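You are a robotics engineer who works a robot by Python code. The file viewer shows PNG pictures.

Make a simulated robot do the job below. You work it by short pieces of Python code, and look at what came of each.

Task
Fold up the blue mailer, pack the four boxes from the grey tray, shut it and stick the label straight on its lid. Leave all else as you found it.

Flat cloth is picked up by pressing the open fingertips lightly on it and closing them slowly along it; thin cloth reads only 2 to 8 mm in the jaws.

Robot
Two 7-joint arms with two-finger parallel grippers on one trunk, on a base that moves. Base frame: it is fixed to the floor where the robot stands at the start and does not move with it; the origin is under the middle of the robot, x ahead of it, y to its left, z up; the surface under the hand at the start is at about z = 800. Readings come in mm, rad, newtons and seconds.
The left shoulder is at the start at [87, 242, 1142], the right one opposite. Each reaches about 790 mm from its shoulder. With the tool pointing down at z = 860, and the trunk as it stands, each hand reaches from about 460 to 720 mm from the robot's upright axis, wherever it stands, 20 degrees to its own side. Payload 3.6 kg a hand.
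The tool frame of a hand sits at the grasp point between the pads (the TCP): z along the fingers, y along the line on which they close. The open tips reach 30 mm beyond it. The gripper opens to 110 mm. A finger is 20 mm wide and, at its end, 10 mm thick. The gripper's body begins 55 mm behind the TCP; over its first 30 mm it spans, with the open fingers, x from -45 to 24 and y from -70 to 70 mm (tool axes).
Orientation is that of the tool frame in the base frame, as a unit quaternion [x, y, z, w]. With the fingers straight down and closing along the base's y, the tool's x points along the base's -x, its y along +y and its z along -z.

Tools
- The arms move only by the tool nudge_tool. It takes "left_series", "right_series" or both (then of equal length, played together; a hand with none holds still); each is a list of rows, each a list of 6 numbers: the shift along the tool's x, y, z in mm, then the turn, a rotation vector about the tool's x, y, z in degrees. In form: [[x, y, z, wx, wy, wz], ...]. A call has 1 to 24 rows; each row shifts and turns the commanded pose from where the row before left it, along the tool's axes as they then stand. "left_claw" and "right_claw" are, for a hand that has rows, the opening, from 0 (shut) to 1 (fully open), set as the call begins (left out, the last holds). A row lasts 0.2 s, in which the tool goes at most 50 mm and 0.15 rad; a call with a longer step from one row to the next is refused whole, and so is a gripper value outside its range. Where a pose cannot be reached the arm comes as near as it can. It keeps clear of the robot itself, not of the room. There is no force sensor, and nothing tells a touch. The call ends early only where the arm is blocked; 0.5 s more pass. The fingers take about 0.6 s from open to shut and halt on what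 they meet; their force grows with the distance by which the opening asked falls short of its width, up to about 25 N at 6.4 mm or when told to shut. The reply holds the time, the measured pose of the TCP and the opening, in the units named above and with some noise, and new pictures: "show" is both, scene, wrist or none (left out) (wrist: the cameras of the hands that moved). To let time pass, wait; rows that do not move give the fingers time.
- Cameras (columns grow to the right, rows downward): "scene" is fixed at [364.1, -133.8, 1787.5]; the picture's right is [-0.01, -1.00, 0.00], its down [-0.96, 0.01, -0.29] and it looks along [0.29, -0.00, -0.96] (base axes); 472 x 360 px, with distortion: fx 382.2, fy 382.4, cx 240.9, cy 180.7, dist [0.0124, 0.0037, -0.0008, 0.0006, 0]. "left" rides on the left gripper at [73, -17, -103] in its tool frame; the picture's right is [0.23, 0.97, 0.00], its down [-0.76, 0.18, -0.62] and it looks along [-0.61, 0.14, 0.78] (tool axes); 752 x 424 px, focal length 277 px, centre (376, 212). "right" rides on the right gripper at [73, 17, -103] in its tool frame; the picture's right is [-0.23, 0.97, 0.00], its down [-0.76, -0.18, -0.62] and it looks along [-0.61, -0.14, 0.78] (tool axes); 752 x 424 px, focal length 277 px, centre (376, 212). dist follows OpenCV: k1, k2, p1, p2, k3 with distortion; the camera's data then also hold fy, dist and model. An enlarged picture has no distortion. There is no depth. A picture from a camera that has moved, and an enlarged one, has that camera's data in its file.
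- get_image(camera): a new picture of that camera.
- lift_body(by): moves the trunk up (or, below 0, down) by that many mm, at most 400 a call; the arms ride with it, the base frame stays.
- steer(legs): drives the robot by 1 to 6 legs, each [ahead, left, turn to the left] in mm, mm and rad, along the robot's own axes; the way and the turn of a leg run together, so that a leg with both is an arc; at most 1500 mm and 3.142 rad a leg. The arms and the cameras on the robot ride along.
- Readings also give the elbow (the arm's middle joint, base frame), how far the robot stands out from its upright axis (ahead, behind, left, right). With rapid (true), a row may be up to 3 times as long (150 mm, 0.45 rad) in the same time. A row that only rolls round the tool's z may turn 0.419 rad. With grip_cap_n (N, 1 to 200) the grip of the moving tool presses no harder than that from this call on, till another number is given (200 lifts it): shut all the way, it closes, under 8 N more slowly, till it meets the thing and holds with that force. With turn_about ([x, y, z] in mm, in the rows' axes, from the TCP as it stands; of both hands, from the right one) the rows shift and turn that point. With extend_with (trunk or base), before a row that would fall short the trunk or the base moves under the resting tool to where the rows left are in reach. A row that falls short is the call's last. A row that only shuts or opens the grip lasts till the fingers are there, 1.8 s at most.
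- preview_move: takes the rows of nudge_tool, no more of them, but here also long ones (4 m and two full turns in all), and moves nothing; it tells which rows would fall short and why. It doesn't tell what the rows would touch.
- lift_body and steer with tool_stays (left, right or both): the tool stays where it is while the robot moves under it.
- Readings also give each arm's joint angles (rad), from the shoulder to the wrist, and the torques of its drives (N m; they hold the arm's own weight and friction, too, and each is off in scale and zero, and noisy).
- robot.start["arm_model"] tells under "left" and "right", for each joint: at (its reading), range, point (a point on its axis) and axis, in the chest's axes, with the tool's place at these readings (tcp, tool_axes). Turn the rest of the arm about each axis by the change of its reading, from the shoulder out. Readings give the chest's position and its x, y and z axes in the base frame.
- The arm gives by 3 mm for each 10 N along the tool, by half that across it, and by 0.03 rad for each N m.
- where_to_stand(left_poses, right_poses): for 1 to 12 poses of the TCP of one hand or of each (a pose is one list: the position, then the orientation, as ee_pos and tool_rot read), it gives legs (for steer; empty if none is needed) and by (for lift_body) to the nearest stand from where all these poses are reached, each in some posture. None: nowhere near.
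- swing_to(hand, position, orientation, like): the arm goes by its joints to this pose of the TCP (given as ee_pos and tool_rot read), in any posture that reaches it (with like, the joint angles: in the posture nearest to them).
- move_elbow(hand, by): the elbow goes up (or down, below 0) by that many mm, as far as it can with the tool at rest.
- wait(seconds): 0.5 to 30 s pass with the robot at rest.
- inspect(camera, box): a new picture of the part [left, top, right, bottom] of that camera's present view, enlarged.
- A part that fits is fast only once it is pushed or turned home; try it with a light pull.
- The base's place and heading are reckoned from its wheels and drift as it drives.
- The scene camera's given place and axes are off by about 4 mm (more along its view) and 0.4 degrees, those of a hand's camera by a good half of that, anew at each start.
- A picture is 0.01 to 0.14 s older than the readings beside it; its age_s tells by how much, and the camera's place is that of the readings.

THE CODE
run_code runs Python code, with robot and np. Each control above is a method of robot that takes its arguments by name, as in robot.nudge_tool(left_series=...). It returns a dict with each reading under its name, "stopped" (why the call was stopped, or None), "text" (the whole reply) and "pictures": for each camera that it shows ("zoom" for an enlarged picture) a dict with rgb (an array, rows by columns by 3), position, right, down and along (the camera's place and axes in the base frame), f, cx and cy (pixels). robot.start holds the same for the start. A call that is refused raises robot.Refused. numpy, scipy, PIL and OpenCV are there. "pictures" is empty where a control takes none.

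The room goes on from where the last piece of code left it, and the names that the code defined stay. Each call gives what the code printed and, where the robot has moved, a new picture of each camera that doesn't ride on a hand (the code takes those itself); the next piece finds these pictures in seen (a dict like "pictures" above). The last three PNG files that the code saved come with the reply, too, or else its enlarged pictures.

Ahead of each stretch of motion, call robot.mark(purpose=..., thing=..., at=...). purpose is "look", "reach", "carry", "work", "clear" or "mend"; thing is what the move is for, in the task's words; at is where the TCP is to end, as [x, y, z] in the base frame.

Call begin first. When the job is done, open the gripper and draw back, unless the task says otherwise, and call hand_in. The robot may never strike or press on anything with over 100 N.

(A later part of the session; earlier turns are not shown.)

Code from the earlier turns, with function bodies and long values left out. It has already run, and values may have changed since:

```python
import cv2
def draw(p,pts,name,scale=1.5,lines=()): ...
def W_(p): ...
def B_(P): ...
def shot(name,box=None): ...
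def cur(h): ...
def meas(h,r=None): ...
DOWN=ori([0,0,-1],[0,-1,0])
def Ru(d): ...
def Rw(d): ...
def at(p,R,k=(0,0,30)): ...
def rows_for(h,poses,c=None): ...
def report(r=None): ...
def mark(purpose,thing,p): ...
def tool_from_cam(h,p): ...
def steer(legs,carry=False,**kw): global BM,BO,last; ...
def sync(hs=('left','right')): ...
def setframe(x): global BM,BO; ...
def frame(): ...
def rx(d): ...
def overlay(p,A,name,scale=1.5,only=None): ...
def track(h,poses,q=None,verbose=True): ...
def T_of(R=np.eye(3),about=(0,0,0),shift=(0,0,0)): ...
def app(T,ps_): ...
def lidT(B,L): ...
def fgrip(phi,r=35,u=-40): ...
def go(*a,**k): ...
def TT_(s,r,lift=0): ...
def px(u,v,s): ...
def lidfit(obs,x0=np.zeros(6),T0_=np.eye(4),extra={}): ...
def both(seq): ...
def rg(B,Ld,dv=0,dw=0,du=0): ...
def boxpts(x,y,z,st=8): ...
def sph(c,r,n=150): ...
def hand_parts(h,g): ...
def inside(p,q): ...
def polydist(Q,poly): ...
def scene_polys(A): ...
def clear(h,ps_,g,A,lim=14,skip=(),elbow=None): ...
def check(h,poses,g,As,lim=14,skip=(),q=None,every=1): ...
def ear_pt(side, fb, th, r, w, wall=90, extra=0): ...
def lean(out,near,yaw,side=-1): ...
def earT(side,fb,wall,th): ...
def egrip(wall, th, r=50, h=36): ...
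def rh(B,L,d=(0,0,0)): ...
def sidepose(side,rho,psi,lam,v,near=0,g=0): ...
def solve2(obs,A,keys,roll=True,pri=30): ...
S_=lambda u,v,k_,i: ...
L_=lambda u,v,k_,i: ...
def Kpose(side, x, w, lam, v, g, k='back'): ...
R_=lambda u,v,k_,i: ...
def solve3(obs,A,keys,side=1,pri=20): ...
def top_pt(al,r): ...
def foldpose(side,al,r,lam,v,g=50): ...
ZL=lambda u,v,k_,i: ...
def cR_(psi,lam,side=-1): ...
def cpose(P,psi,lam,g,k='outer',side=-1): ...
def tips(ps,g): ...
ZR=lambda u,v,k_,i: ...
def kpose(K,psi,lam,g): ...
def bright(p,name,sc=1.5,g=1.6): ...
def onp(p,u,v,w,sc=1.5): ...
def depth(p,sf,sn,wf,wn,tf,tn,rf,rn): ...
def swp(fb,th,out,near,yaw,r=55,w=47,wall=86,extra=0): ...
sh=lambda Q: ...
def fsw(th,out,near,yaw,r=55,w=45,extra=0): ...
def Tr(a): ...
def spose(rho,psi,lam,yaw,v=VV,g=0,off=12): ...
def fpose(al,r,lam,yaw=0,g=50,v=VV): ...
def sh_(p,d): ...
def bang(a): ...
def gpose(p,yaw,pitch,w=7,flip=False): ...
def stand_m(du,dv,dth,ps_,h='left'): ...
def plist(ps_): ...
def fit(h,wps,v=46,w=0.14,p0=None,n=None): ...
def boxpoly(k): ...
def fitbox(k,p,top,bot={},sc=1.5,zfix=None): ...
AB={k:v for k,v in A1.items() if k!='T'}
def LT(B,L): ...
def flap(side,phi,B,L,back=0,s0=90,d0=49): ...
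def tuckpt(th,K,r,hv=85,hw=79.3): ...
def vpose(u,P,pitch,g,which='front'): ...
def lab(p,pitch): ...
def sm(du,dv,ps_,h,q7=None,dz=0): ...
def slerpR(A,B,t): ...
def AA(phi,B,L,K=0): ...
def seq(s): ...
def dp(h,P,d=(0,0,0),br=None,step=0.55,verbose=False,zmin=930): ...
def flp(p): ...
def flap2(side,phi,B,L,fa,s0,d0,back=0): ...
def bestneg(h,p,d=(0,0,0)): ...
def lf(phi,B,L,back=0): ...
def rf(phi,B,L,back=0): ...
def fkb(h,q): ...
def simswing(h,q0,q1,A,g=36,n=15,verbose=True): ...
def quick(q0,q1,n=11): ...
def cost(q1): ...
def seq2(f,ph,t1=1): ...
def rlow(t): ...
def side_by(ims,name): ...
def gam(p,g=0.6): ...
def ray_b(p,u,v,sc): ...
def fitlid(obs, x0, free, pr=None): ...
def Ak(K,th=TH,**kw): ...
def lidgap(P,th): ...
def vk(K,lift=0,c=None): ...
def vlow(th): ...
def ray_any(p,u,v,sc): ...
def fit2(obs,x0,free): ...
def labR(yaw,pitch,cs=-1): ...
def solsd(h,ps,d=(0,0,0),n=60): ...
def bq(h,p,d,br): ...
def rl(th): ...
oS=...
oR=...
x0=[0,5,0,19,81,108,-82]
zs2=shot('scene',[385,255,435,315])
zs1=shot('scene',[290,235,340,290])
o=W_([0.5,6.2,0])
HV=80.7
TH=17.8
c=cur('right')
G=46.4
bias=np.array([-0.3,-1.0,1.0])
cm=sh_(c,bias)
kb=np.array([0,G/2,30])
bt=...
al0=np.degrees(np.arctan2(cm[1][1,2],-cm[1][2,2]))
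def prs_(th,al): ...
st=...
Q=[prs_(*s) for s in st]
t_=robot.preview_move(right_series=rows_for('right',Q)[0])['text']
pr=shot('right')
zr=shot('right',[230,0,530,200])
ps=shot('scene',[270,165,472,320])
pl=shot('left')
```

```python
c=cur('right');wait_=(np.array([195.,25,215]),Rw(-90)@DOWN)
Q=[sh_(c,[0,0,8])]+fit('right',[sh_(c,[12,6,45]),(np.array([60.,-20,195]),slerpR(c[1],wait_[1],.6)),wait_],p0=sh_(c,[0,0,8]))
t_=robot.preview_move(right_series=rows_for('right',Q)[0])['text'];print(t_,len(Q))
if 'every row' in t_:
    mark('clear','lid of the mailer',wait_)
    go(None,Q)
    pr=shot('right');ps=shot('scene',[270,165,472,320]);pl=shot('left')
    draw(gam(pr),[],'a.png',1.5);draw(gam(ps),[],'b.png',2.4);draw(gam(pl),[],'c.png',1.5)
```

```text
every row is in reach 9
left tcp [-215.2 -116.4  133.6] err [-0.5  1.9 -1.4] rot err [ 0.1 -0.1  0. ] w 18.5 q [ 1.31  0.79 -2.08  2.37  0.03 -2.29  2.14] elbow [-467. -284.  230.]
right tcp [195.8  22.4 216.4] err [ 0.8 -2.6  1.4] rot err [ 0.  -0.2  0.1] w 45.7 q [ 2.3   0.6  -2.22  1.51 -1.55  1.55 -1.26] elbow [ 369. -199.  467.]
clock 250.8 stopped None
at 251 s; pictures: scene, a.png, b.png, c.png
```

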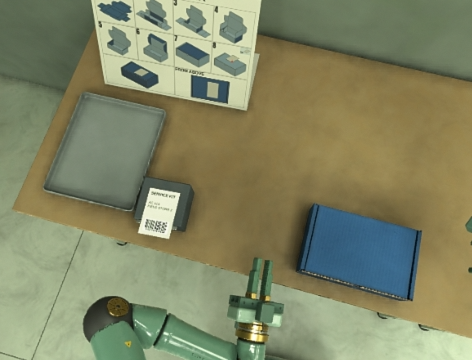

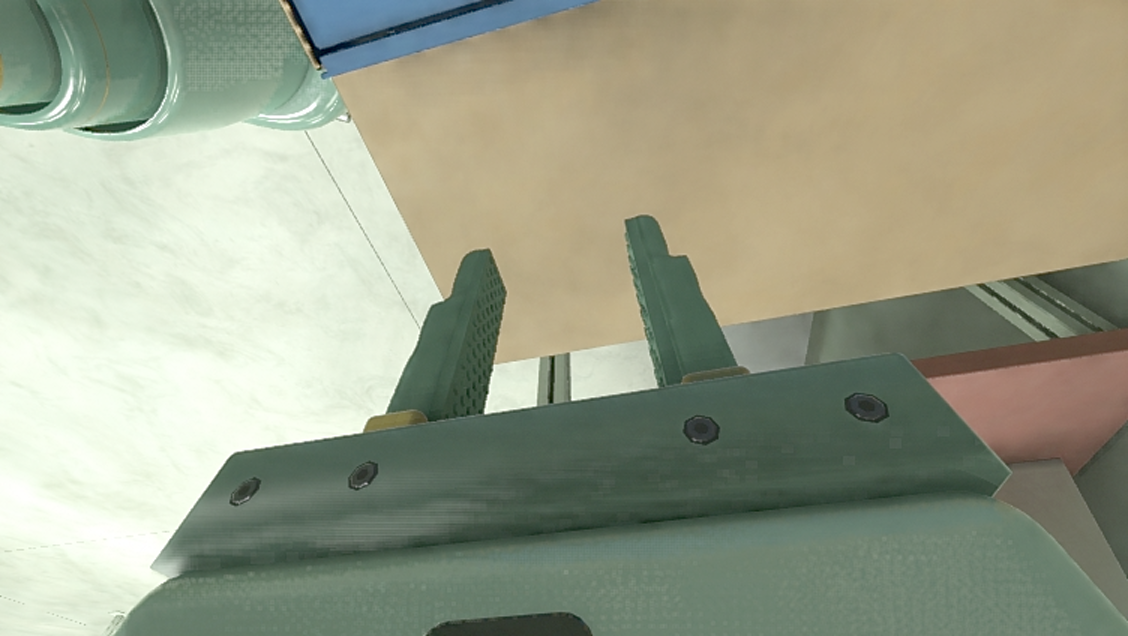

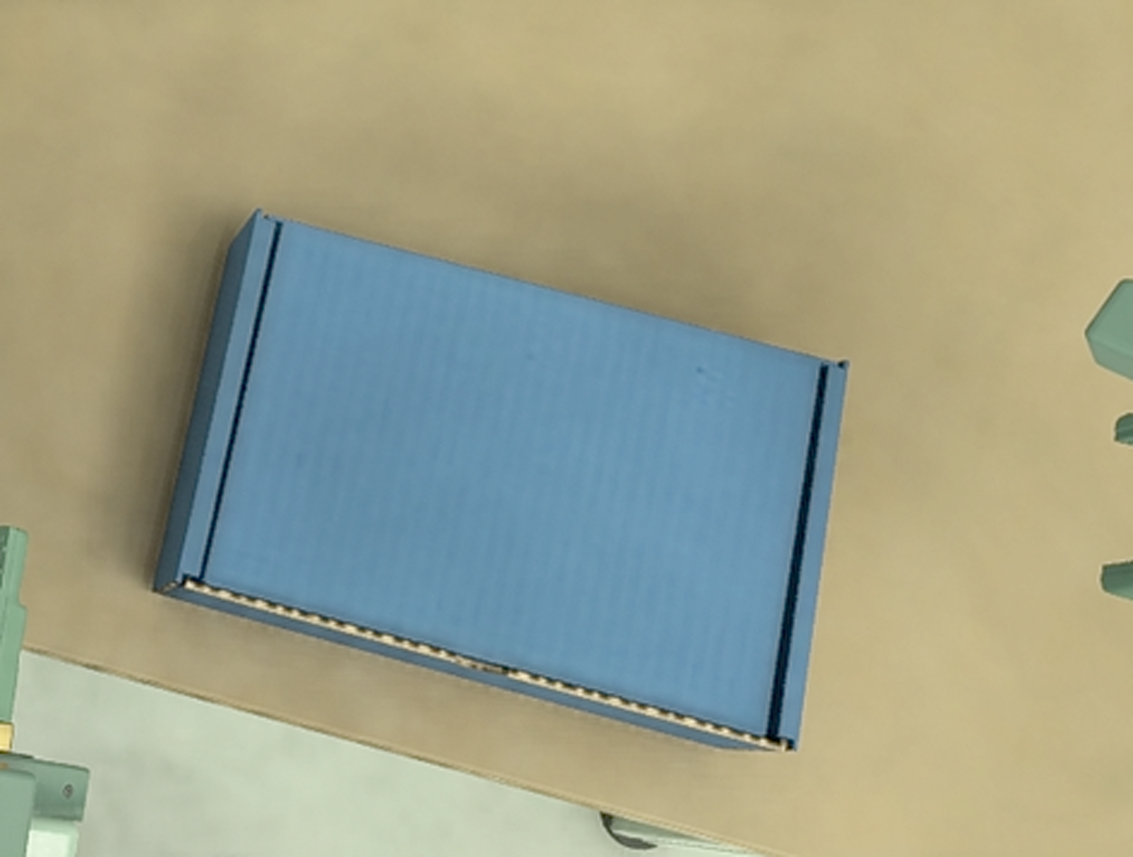

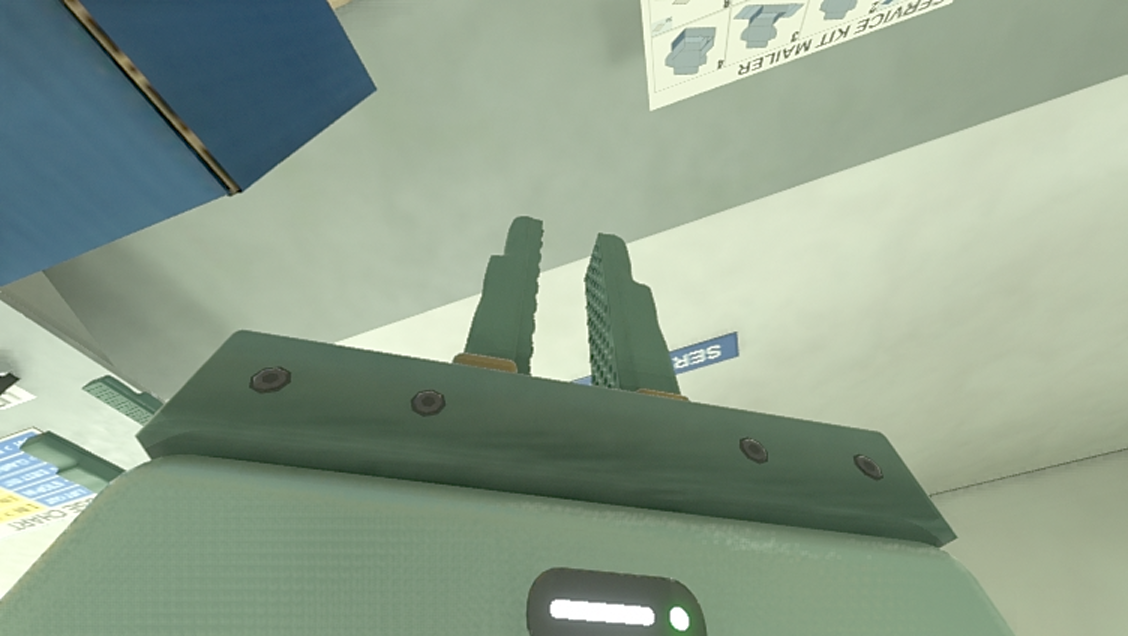

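```python
zL=shot('scene',[120,170,210,245]);draw(zL,[],'a.png',2.2)
zB=shot('scene',[165,30,265,110]);draw(zB,[],'b.png',2.2)
zbox=shot('scene',[285,190,435,310]);draw(gam(zbox),[],'c.png',2.4)
print(zL['f'],zbox['f'])
```

```text
1821.7 1139.3
at 251 s; pictures: a.png, b.png, c.png
```

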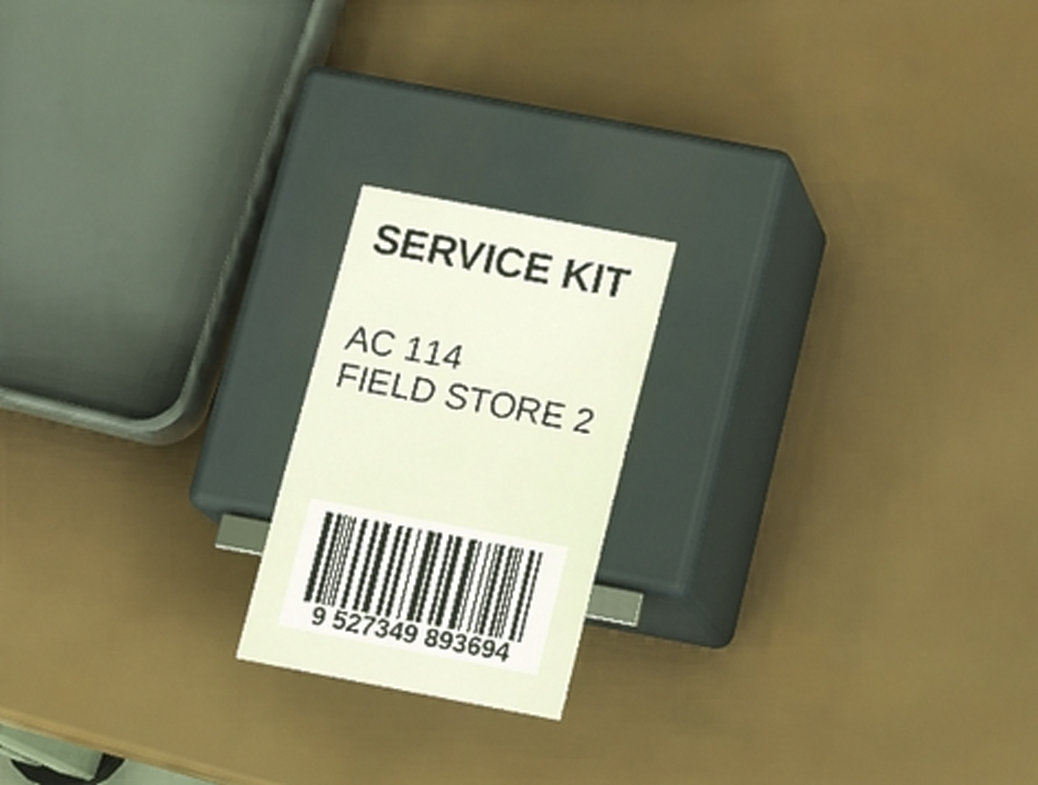

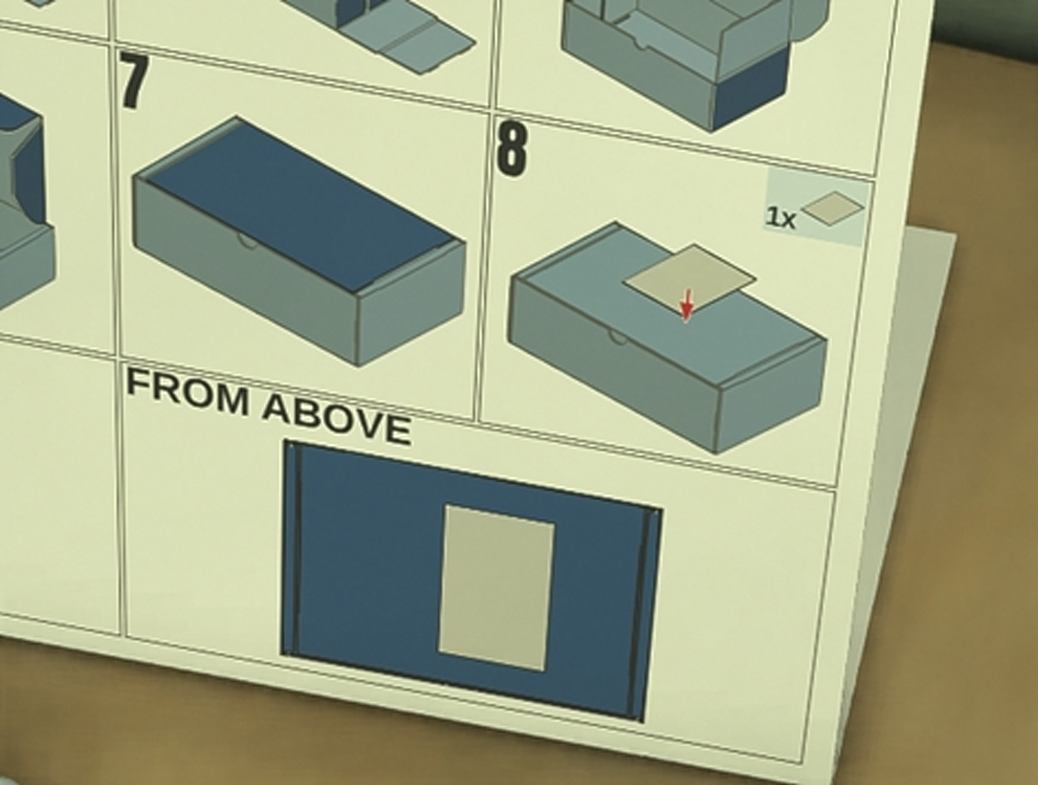

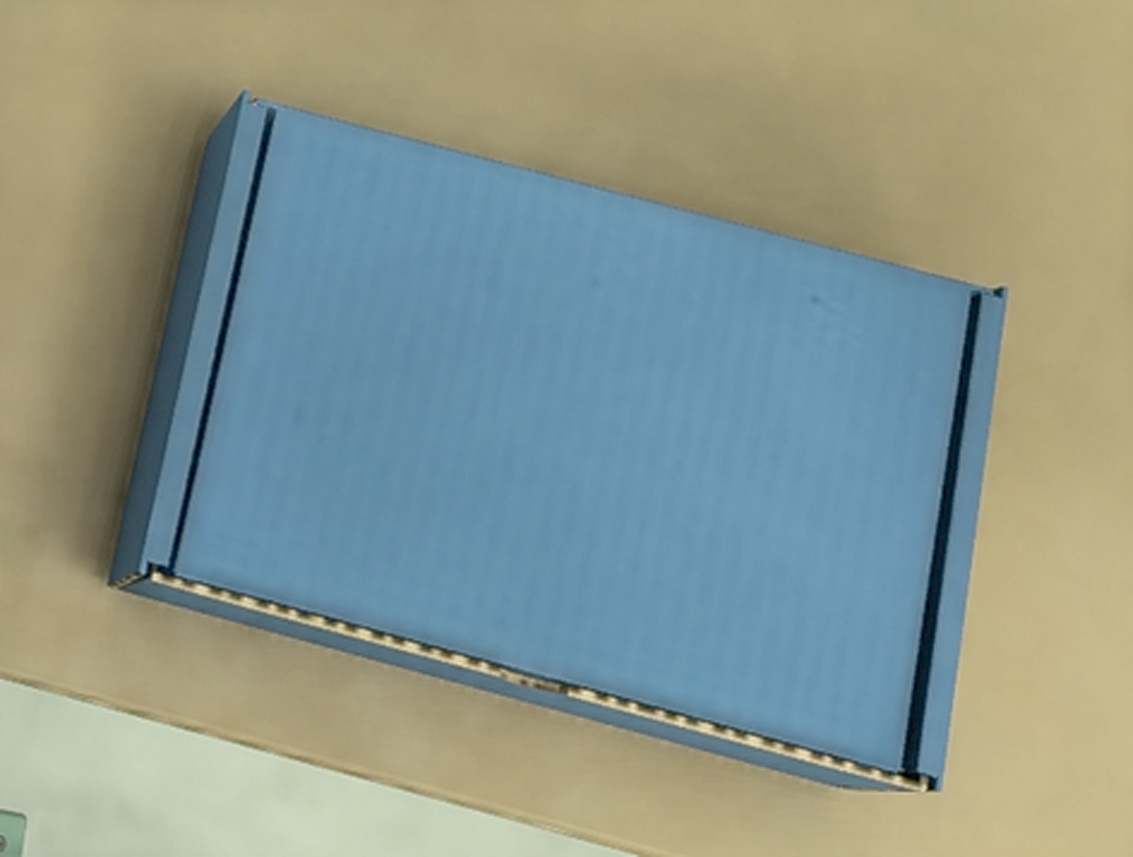

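```python
zA=shot('scene',[184,70,238,106]);draw(gam(zA),[],'a.png',2.2)
zF=shot('scene',[112,54,166,94]);draw(gam(zF),[],'b.png',2.2)
src=np.float32([[283,440],[663,509],[643,722],[281,654]]);dst=np.float32([[-130,83.3],[130,83.3],[130,-83.3],[-130,-83.3]])
Hm=cv2.getPerspectiveTransform(src,dst)
lp=cv2.perspectiveTransform(np.float32([[[445,503],[555,523],[545,671],[439,651]]]),Hm)[0];print(lp.round(1),lp.mean(0))
```

```text
[[-17.4  58.4]
 [ 58.3  58.4]
 [ 58.5 -57.1]
 [-16.9 -57. ]] [20.6211  0.6683]
at 251 s; pictures: a.png, b.png
```

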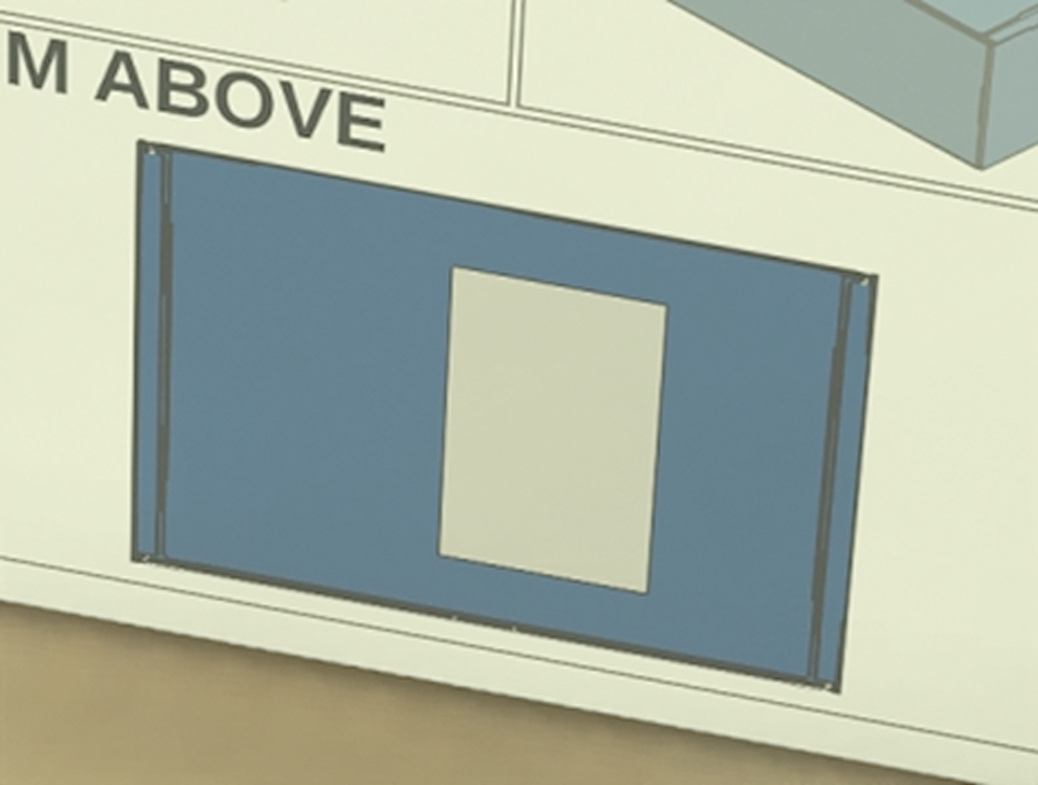

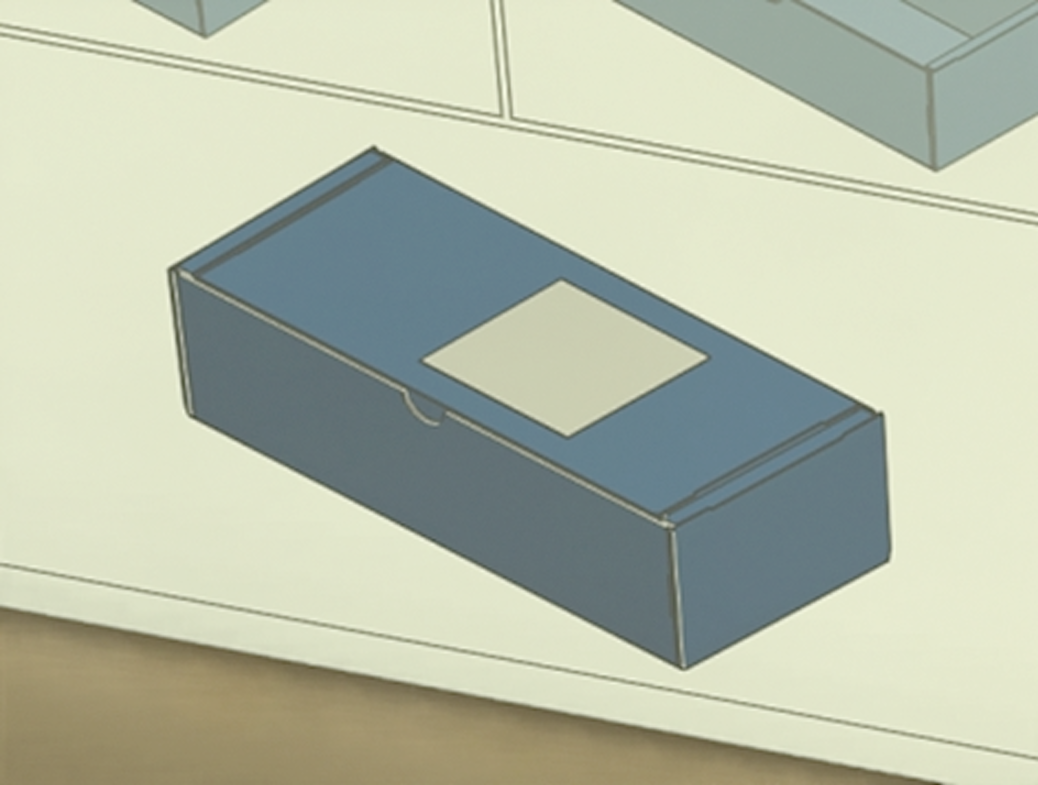

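```python
Hm=cv2.getPerspectiveTransform(np.float32([[138,141],[878,275],[839,692],[132,561]]),np.float32([[-130.3,83.7],[130.3,83.7],[130.3,-83.7],[-130.3,-83.7]]))
lp=cv2.perspectiveTransform(np.float32([[[453,266],[668,305],[647,593],[440,554]]]),Hm)[0];print(lp.round(1),lp.mean(0))
def on_any(p,u,v,sc,w): o,d=ray_any(p,u,v,sc);return o+d*(w-o[2])/d[2]
lc_=[(362,185),(677,241),(561,719),(236,657)]
for w in (55,65,75,85):
    P=np.array([on_any(zL,u,v,2.2,w) for u,v in lc_]);print(w,P[:,:2].round(1).tolist(),np.linalg.norm(P-np.roll(P,-1,0),axis=1).round(1))
print('bar',[on_any(zL,u,v,2.2,64).round(1) for u,v in [(216,546),(638,625),(642,594),(222,514)]])
print('disp',[on_any(zL,u,v,2.2,w).round(1) for u,v,w in [(312,68,64),(790,152,64),(688,595,64),(190,500,64),(826,238,0),(730,648,0)]])
oS=[(zbox,246,92,2.4,'p',(-128.5,83.3,80.5)),(zbox,1006,288,2.4,'p',(128.5,83.3,80.5)),(zbox,939,790,2.4,'p',(128.5,-83.3,80.5)),(zbox,143,572,2.4,'p',(-128.5,-83.3,80.5))]
x=fit2(oS,[0,0,0,0,81,90,-82],[0,1,2])
LB=np.array([on_any(zL,u,v,2.2,65) for u,v in lc_]);nm=(LB[2]+LB[3])/2;ax_=(LB[0]+LB[1])/2-nm;ax_/=np.linalg.norm(ax_);ly=np.degrees(np.arctan2(-ax_[0],ax_[1]));print(nm,ly)
prs=at([20,35,82],Rw(-90)@DOWN)
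for d in [(-80,-100,0,0),(-60,-100,0,0),(-100,-100,0,-4),(-100,-120,0,-4),(-70,-80,0,0)]:
  for ry in (0,-8):
    pick=at(nm+ax_*14,labR(ly+ry,0));pre=sh_(pick,-pick[1][:,2]*45);place=at([20,-46,100],labR(ry,9))
    mid=[(pre[0]*(1-t)+place[0]*t+np.array([0,50,70])*np.sin(np.pi*t)**.7,slerpR(pre[1],place[1],t)) for t in np.linspace(0,1,14)[1:-1]]
    r1=dp('left',[place]+mid[::-1]+[pre,pick],d,br=-1,zmin=900);t1=bq('left',pick,d,-1);t2=bq('left',place,d,-1);t3=bq('right',prs,d,1)
    print(d,ry,r1,*[None if t is None else t[0].round(1) for t in (t1,t2)],None if t3 is None else (round(t3[1],2),t3[0][3].round(2)))
```

```text
[[-17.8  57.8]
 [ 58.4  57.8]
 [ 58.3 -57.6]
 [-17.4 -57.3]] [20.3658  0.1559]
55 [[-537.8, 13.2], [-459.9, 20.4], [-449.7, -96.3], [-527.5, -103.0]] [ 78.2 117.2  78.1 116.7]
65 [[-534.6, 11.1], [-457.6, 18.2], [-447.5, -97.3], [-524.5, -103.9]] [ 77.3 115.9  77.2 115.4]
75 [[-531.4, 9.0], [-455.3, 16.0], [-445.3, -98.2], [-521.4, -104.7]] [ 76.5 114.6  76.4 114.2]
85 [[-528.3, 6.9], [-452.9, 13.8], [-443.1, -99.1], [-518.4, -105.6]] [ 75.7 113.4  75.6 112.9]
bar [array([-538.3,  -80.5,   64. ]), array([-437.6,  -71.7,   64. ]), array([-439. ,  -64.6,   64. ]), array([-539.5,  -73. ,   64. ])]
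disp [array([-556.5,   35.9,   64. ]), array([-438.6,   46.8,   64. ]), array([-428.6,  -61.9,   64. ]), array([-547.9,  -71.9,   64. ]), array([-436.3,   43.4,    0. ]), array([-427.3,  -63.3,    0. ])]
du,dv,yaw,theta,hv,K,fv [  0.04  -2.16   0.49   0.    81.    90.   -82.  ] res [1.  0.9 0.6 0.7]
[-486.009  -100.5699   65.    ] 4.997139819471516
(-80, -100, 0, 0) 0 0.22 [ 0.2  0.9 -0.5  1.8 -0.9 -0.7  0.5] [ 1.1 -0.2 -1.6  1.3  0.  -1.7  0.5] (np.float64(0.37), np.float64(0.4))
(-80, -100, 0, 0) -8 0.32 [ 0.1  0.9 -0.3  1.8 -1.3 -0.4  0.7] [ 1.2 -0.1 -1.6  1.4 -0.  -1.5  0.5] (np.float64(0.37), np.float64(0.4))
(-60, -100, 0, 0) 0 0.28 [ 0.1  0.9 -0.3  1.8 -1.  -0.5  0.5] [ 1.1 -0.1 -1.6  1.4  0.1 -1.7  0.6] None
(-60, -100, 0, 0) -8 0.38 [ 0.1  0.9 -0.3  1.7 -1.4 -0.3  0.9] [ 1.2 -0.  -1.6  1.5  0.  -1.6  0.5] None
(-100, -100, 0, -4) 0 0.23 [ 0.1  0.9 -0.4  1.9 -0.9 -0.7  0.5] [ 1.1 -0.2 -1.6  1.3  0.1 -1.8  0.6] None
(-100, -100, 0, -4) -8 0.34 [-0.   0.9 -0.2  1.9 -1.2 -0.4  0.7] [ 1.2 -0.1 -1.6  1.4  0.  -1.6  0.5] None
(-100, -120, 0, -4) 0 0.22 [ 0.2  0.9 -0.5  1.8 -0.9 -0.7  0.5] [ 1.2 -0.2 -1.5  1.2  0.1 -1.7  0.6] None
(-100, -120, 0, -4) -8 0.32 [ 0.1  0.9 -0.3  1.8 -1.2 -0.4  0.6] [ 1.2 -0.1 -1.6  1.3  0.  -1.5  0.5] None
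(-70, -80, 0, 0) 0 0.26 [ 0.   0.9 -0.3  1.9 -1.  -0.6  0.5] [ 1.1 -0.1 -1.6  1.4  0.1 -1.8  0.6] (np.float64(0.56), np.float64(0.72))
(-70, -80, 0, 0) -8 0.36 [ 0.   0.9 -0.3  1.8 -1.4 -0.4  0.8] [ 1.1 -0.  -1.5  1.5 -0.1 -1.6  0.4] (np.float64(0.56), np.float64(0.72))
at 251 s; pictures: none, as the robot has not moved
```

```python
o=W_([x[0],x[1],0]);LBw=[W_(p) for p in LB];setframe([o[0],o[1],frame()[2]+np.radians(x[2])]);F6=frame().copy()
LB=np.array([B_(p) for p in LBw]);nm=(LB[2]+LB[3])/2;ax_=(LB[0]+LB[1])/2-nm;ax_/=np.linalg.norm(ax_);ly=np.degrees(np.arctan2(-ax_[0],ax_[1]));print(nm,ly)
AB.update(L=90,B=90,K=90,dl=90,dr=90)
pick=at(nm+ax_*14+[0,0,4],labR(ly,0))
mark('reach','label',pick)
steer([[-80.,85.,0.]])
sync();report()
pl=shot('left');pr=shot('right')
overlay(gam(pr),AB,'a.png',1.5,only=['L','tl','tr','F']);draw(pl,[],'b.png',1.5,[LBw+LBw[:1]])
```

```text
[-486.8643  -94.279    65.    ] 4.510291798595619
base (-53.6, -268.9, -0.201) -> (-114.0, -171.2, -0.2)
left tcp [-293.4 -195.5  134.2] err [ 2.   2.1 -0.8] rot err [-0.1 -0.1 -0.2] w 18.5 q [ 1.31  0.79 -2.08  2.37  0.03 -2.29  2.14] elbow [-547. -361.  231.]
right tcp [117.3 -57.3 215.5] err [2.  0.  0.5] rot err [-0.1 -0.3  0.1] w 45.7 q [ 2.3   0.59 -2.22  1.51 -1.55  1.55 -1.26] elbow [ 292. -280.  471.]
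clock 252.6 stopped None
left tcp [-293.4 -195.5  134.2] err [0.2 0.3 0.4] rot err [ 0.  0. -0.] w 18.5 q [ 1.31  0.79 -2.08  2.37  0.03 -2.29  2.14] elbow [-547. -361.  231.]
right tcp [117.3 -57.3 215.5] err [0.3 0.1 0. ] rot err [-0.1 -0.1  0.1] w 45.7 q [ 2.3   0.59 -2.22  1.51 -1.55  1.55 -1.26] elbow [ 292. -280.  471.]
clock 252.6 stopped None
at 253 s; pictures: scene, a.png, b.png
```

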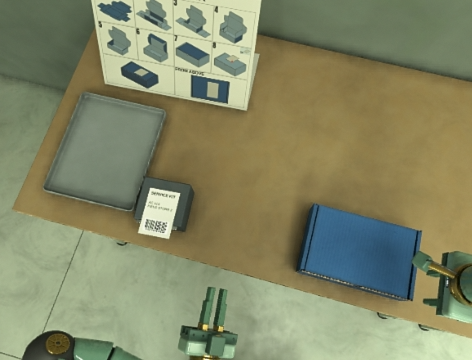

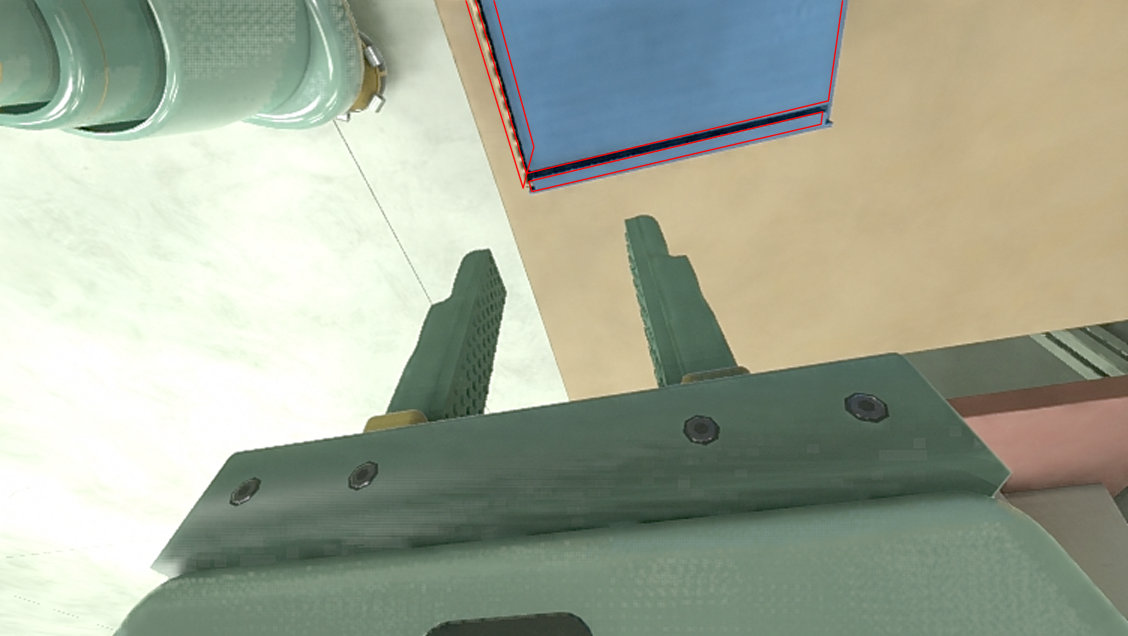

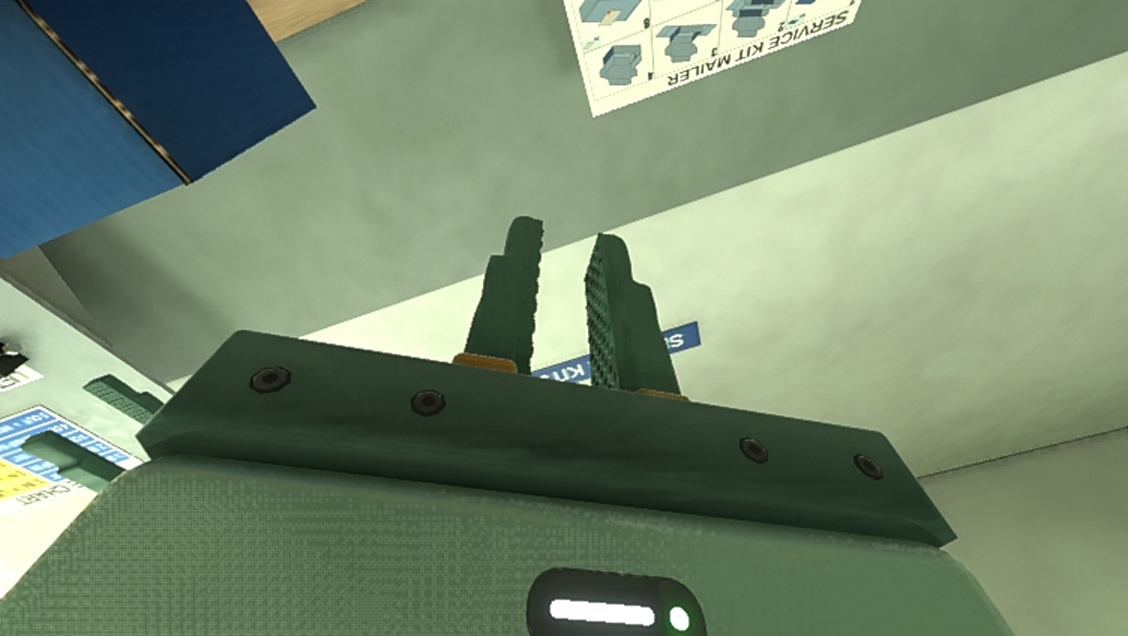

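```python
pick=at(nm+ax_*14+[0,0,4],labR(ly-3,0));pre=sh_(pick,-pick[1][:,2]*44)
c=cur('left')
Q=fit('left',[(np.array([-400.,-178,100]),slerpR(c[1],pre[1],.6)),pre])
print(len(Q),[clear('left',p,30,AB,25) for p in Q])
t_=robot.preview_move(left_series=rows_for('left',Q+[pick])[0])['text'];print(t_)
if 'every row' in t_:
    mark('reach','label',pick)
    go(Q,None,lc=30/110)
    pl=shot('left');draw(pl,[],'a.png',1.5)
    zl=shot('left',[250,20,500,220]);draw(gam(zl),[],'b.png',1.8)
    zL=shot('scene',[115,175,215,275]);draw(zL,[],'c.png',2.2)
```

```text
9 [[], [], [], [], [], [], [], [], []]
every row is in reach
left tcp [-486.9 -153.7   69.2] err [-0.9  0.6  0.2] rot err [-0.   0.  -0.1] w 30.1 q [ 1.37  1.26 -2.17  1.98 -0.68 -1.4   1.26] elbow [-627. -471.  285.]
right tcp [117.1 -57.6 216. ] err [ 0.1 -0.2  0.5] rot err [ 0.1 -0.   0.1] w 45.7 q [ 2.3   0.59 -2.22  1.51 -1.55  1.56 -1.26] elbow [ 292. -280.  471.]
clock 254.9 stopped None
at 255 s; pictures: scene, a.png, b.png, c.png
```

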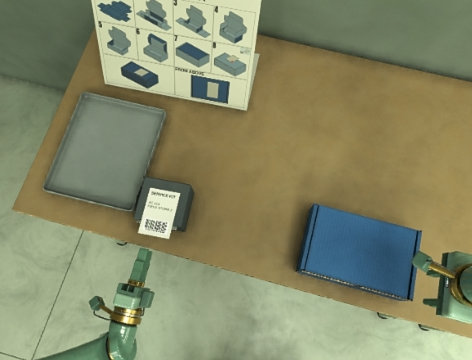

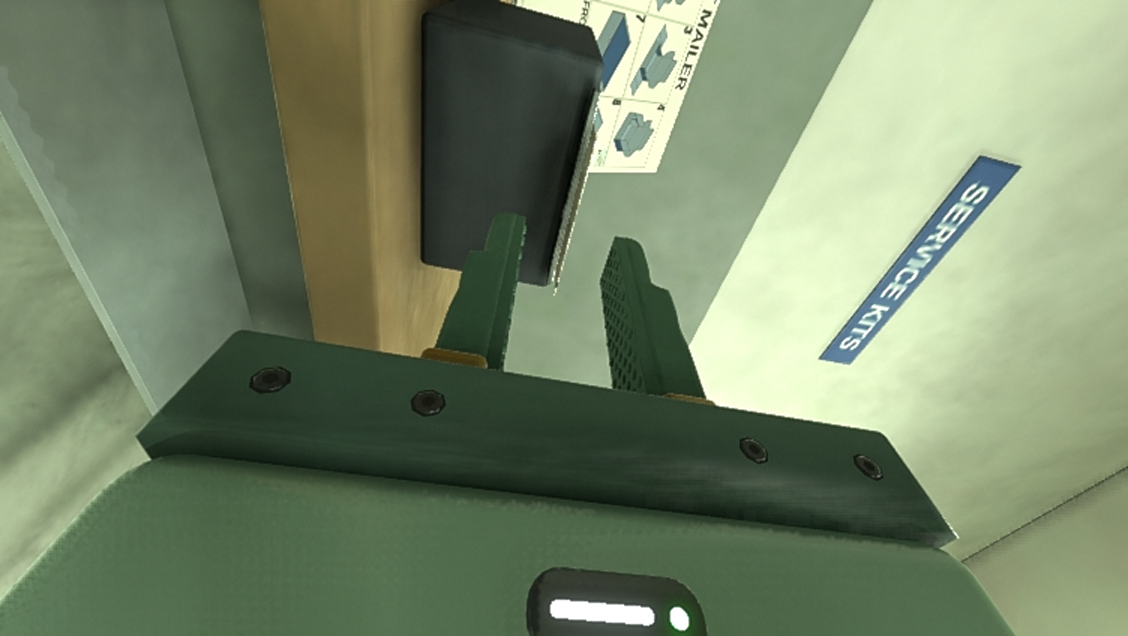

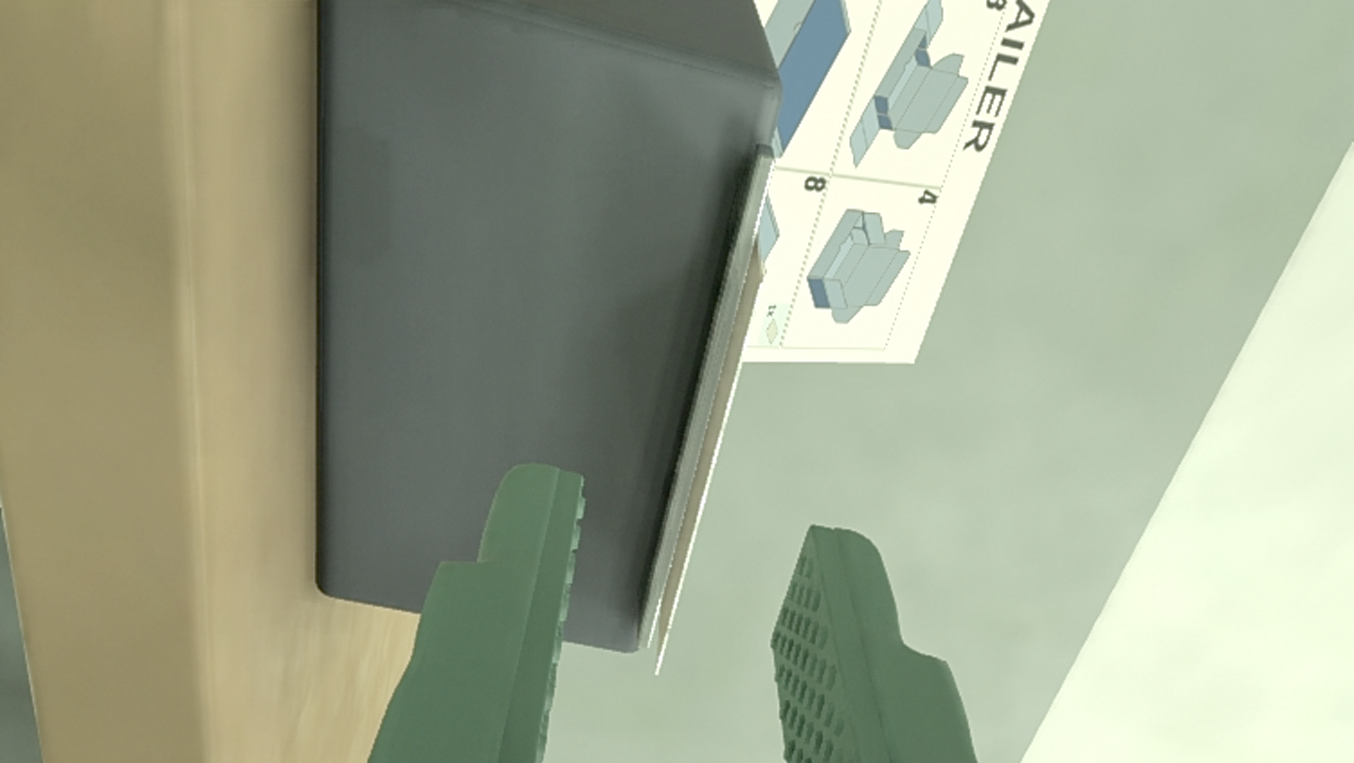

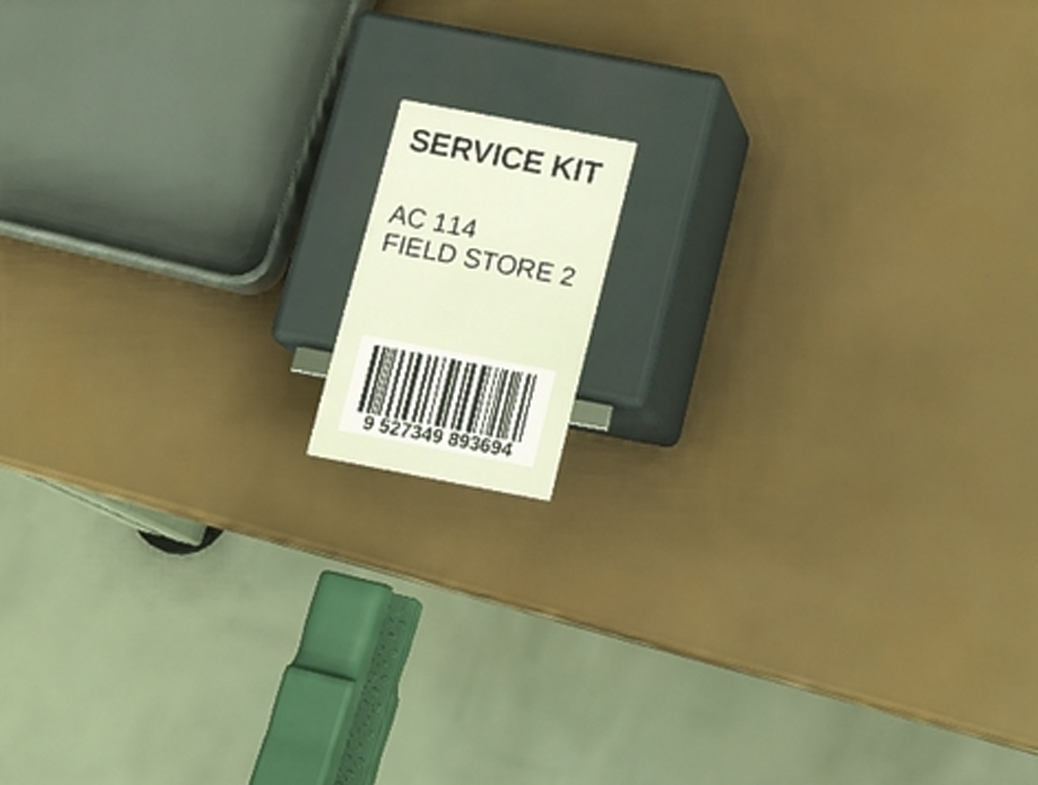

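```python
def tri_any(obs):
    A=np.zeros((3,3));b=np.zeros(3);rs=[ray_any(*o) for o in obs]
    for o,d in rs: M=np.eye(3)-np.outer(d,d);A+=M;b+=M@o
    X=np.linalg.solve(A,b);return X,[round(float(np.linalg.norm(np.cross(X-o,d))),1) for o,d in rs]
for nmn,a_,b_ in (('nearL',(763,275),(306,454)),('nearR',(656,674),(550,500)),('barL',(772,160),(291,370)),('barR',(649,646),(609,430))):
    X,r_=tri_any([(zl,*a_,1.8),(zL,*b_,2.2)]);print(nmn,X.round(1),r_)
m=tool_from_cam('left',pl);print(m[0].round(1),m[1].round(3),meas('left')[0].round(1))
for sx,uv in ((1,(322,572)),(-1,(391,584))):
    T=m[0]+m[1]@np.array([sx*10,15+6,30]);print(T.round(1),on_any(zL,*uv,2.2,T[2]).round(1))
print([on_any(zL,u,v,2.2,69).round(1) for u,v in [(401,99),(637,143),(550,500),(306,454)]])
```

```text
nearL [-521.6  -98.4   73.4] [1.3, 1.3]
nearR [-446.1  -92.4   73.6] [0.6, 0.6]
barL [-533.9  -75.1   73.6] [2.2, 2.2]
barR [-435.7  -67.2   73.9] [0.2, 0.2]
[-485.4 -154.    69. ] [[-1.     0.001 -0.025]
 [-0.025 -0.001  1.   ]
 [ 0.001  1.     0.001]] [-486.9 -153.7   69.2]
[-496.2 -124.3   90. ] [-501.5 -131.6   90. ]
[-476.2 -123.8   90. ] [-480.6 -129.6   90. ]
[array([-533.4,   17.2,   69. ]), array([-456.5,   22.9,   69. ]), array([-447.6,  -91.7,   69. ]), array([-524.4,  -97.8,   69. ])]
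at 255 s; pictures: none, as the robot has not moved
```

```python
c=cur('left');pick=at([-481.4,-74.8,74.2],c[1])
mid=(c[0]*.4+pick[0]*.6+[1,0,1.5],c[1])
go([mid,sh_(pick,-pick[1][:,2]*4),pick],None,lc=16/110,quiet=True)
zl0=shot('left',[270,60,480,220])
go([pick],None,lc=0)
zl=shot('left',[270,60,480,220]);side_by([draw(gam(zl0),[],None,1.0),draw(gam(zl),[],None,1.0)],'b.png')
zL=shot('scene',[115,175,215,275]);draw(zL,[],'c.png',2.2)
```

```text
left tcp [-479.7 -104.5   75.5] err [0.9 0.3 1.3] rot err [-0.1  0.  -0.2] w 0.3 q [ 1.4   1.18 -2.1   1.88 -0.62 -1.31  1.22] elbow [-617. -442.  281.]
right tcp [117.1 -57.5 215.8] err [ 0.  -0.1  0.3] rot err [-0.1 -0.1  0.1] w 45.7 q [ 2.3   0.59 -2.22  1.51 -1.55  1.56 -1.26] elbow [ 292. -280.  471.]
clock 256.5 stopped None
at 257 s; pictures: scene, b.png, c.png
```

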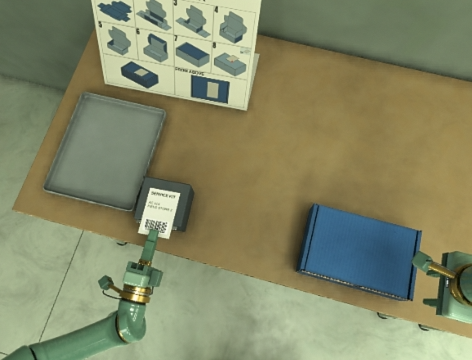

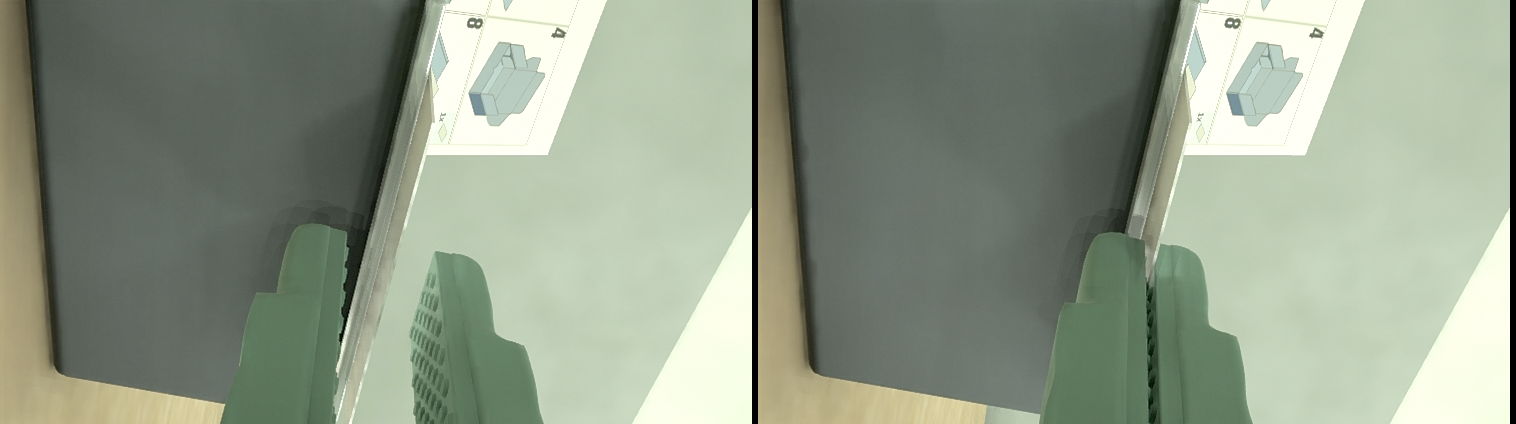

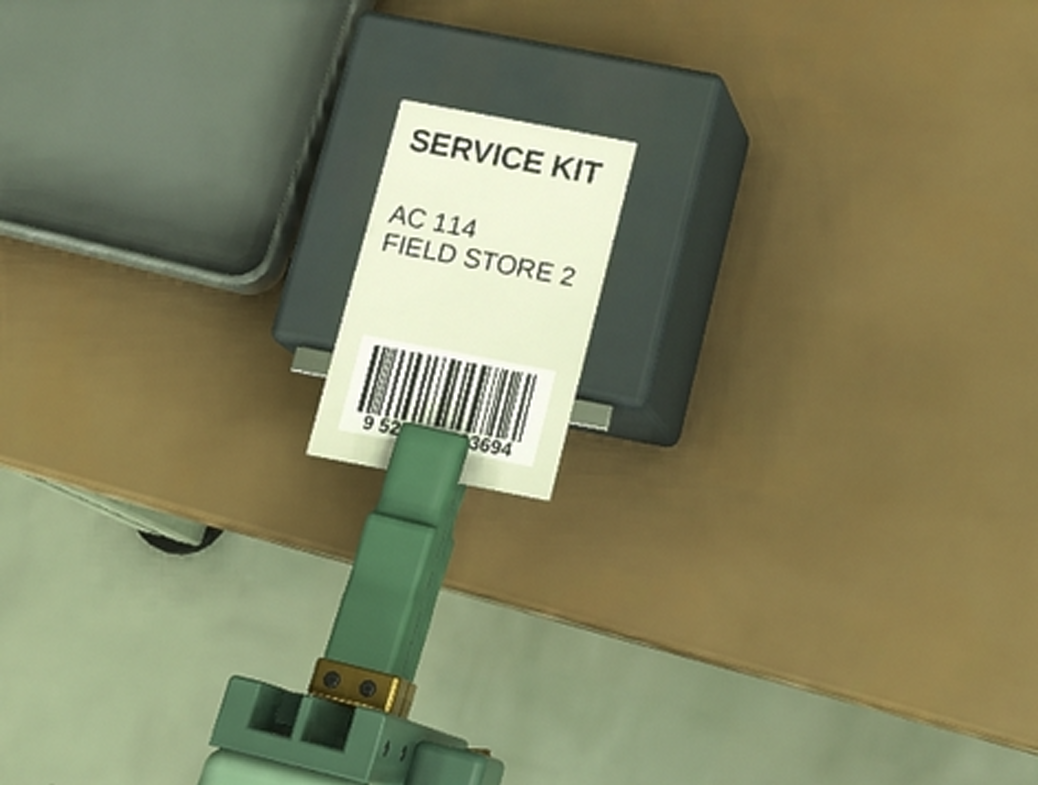

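```python
c=cur('left');zL_before=zL
mark('carry','label',at([20.4,-43,100],labR(-3,9)))
go([sh_(c,[0,-4,2]),sh_(c,[0.5,-14,10]),sh_(c,[1,-26,28]),sh_(c,[2,-32,45])],None)
pl=shot('left');draw(gam(pl),[],'a.png',1.5)
zL=shot('scene',[115,175,215,275]);draw(zL,[],'c.png',2.2)
```

```text
left tcp [-478.8 -137.1  120.7] err [-0.2 -0.3  1.5] rot err [-0.1  0.  -0.2] w 0.3 q [ 1.46  1.34 -2.09  2.1  -0.61 -1.26  1.08] elbow [-637. -483.  302.]
right tcp [116.9 -57.4 215.7] err [-0.1 -0.   0.2] rot err [-0.1 -0.1  0.1] w 45.7 q [ 2.3   0.59 -2.22  1.51 -1.55  1.56 -1.26] elbow [ 292. -280.  471.]
clock 257.9 stopped None
at 258 s; pictures: scene, a.png, c.png
```

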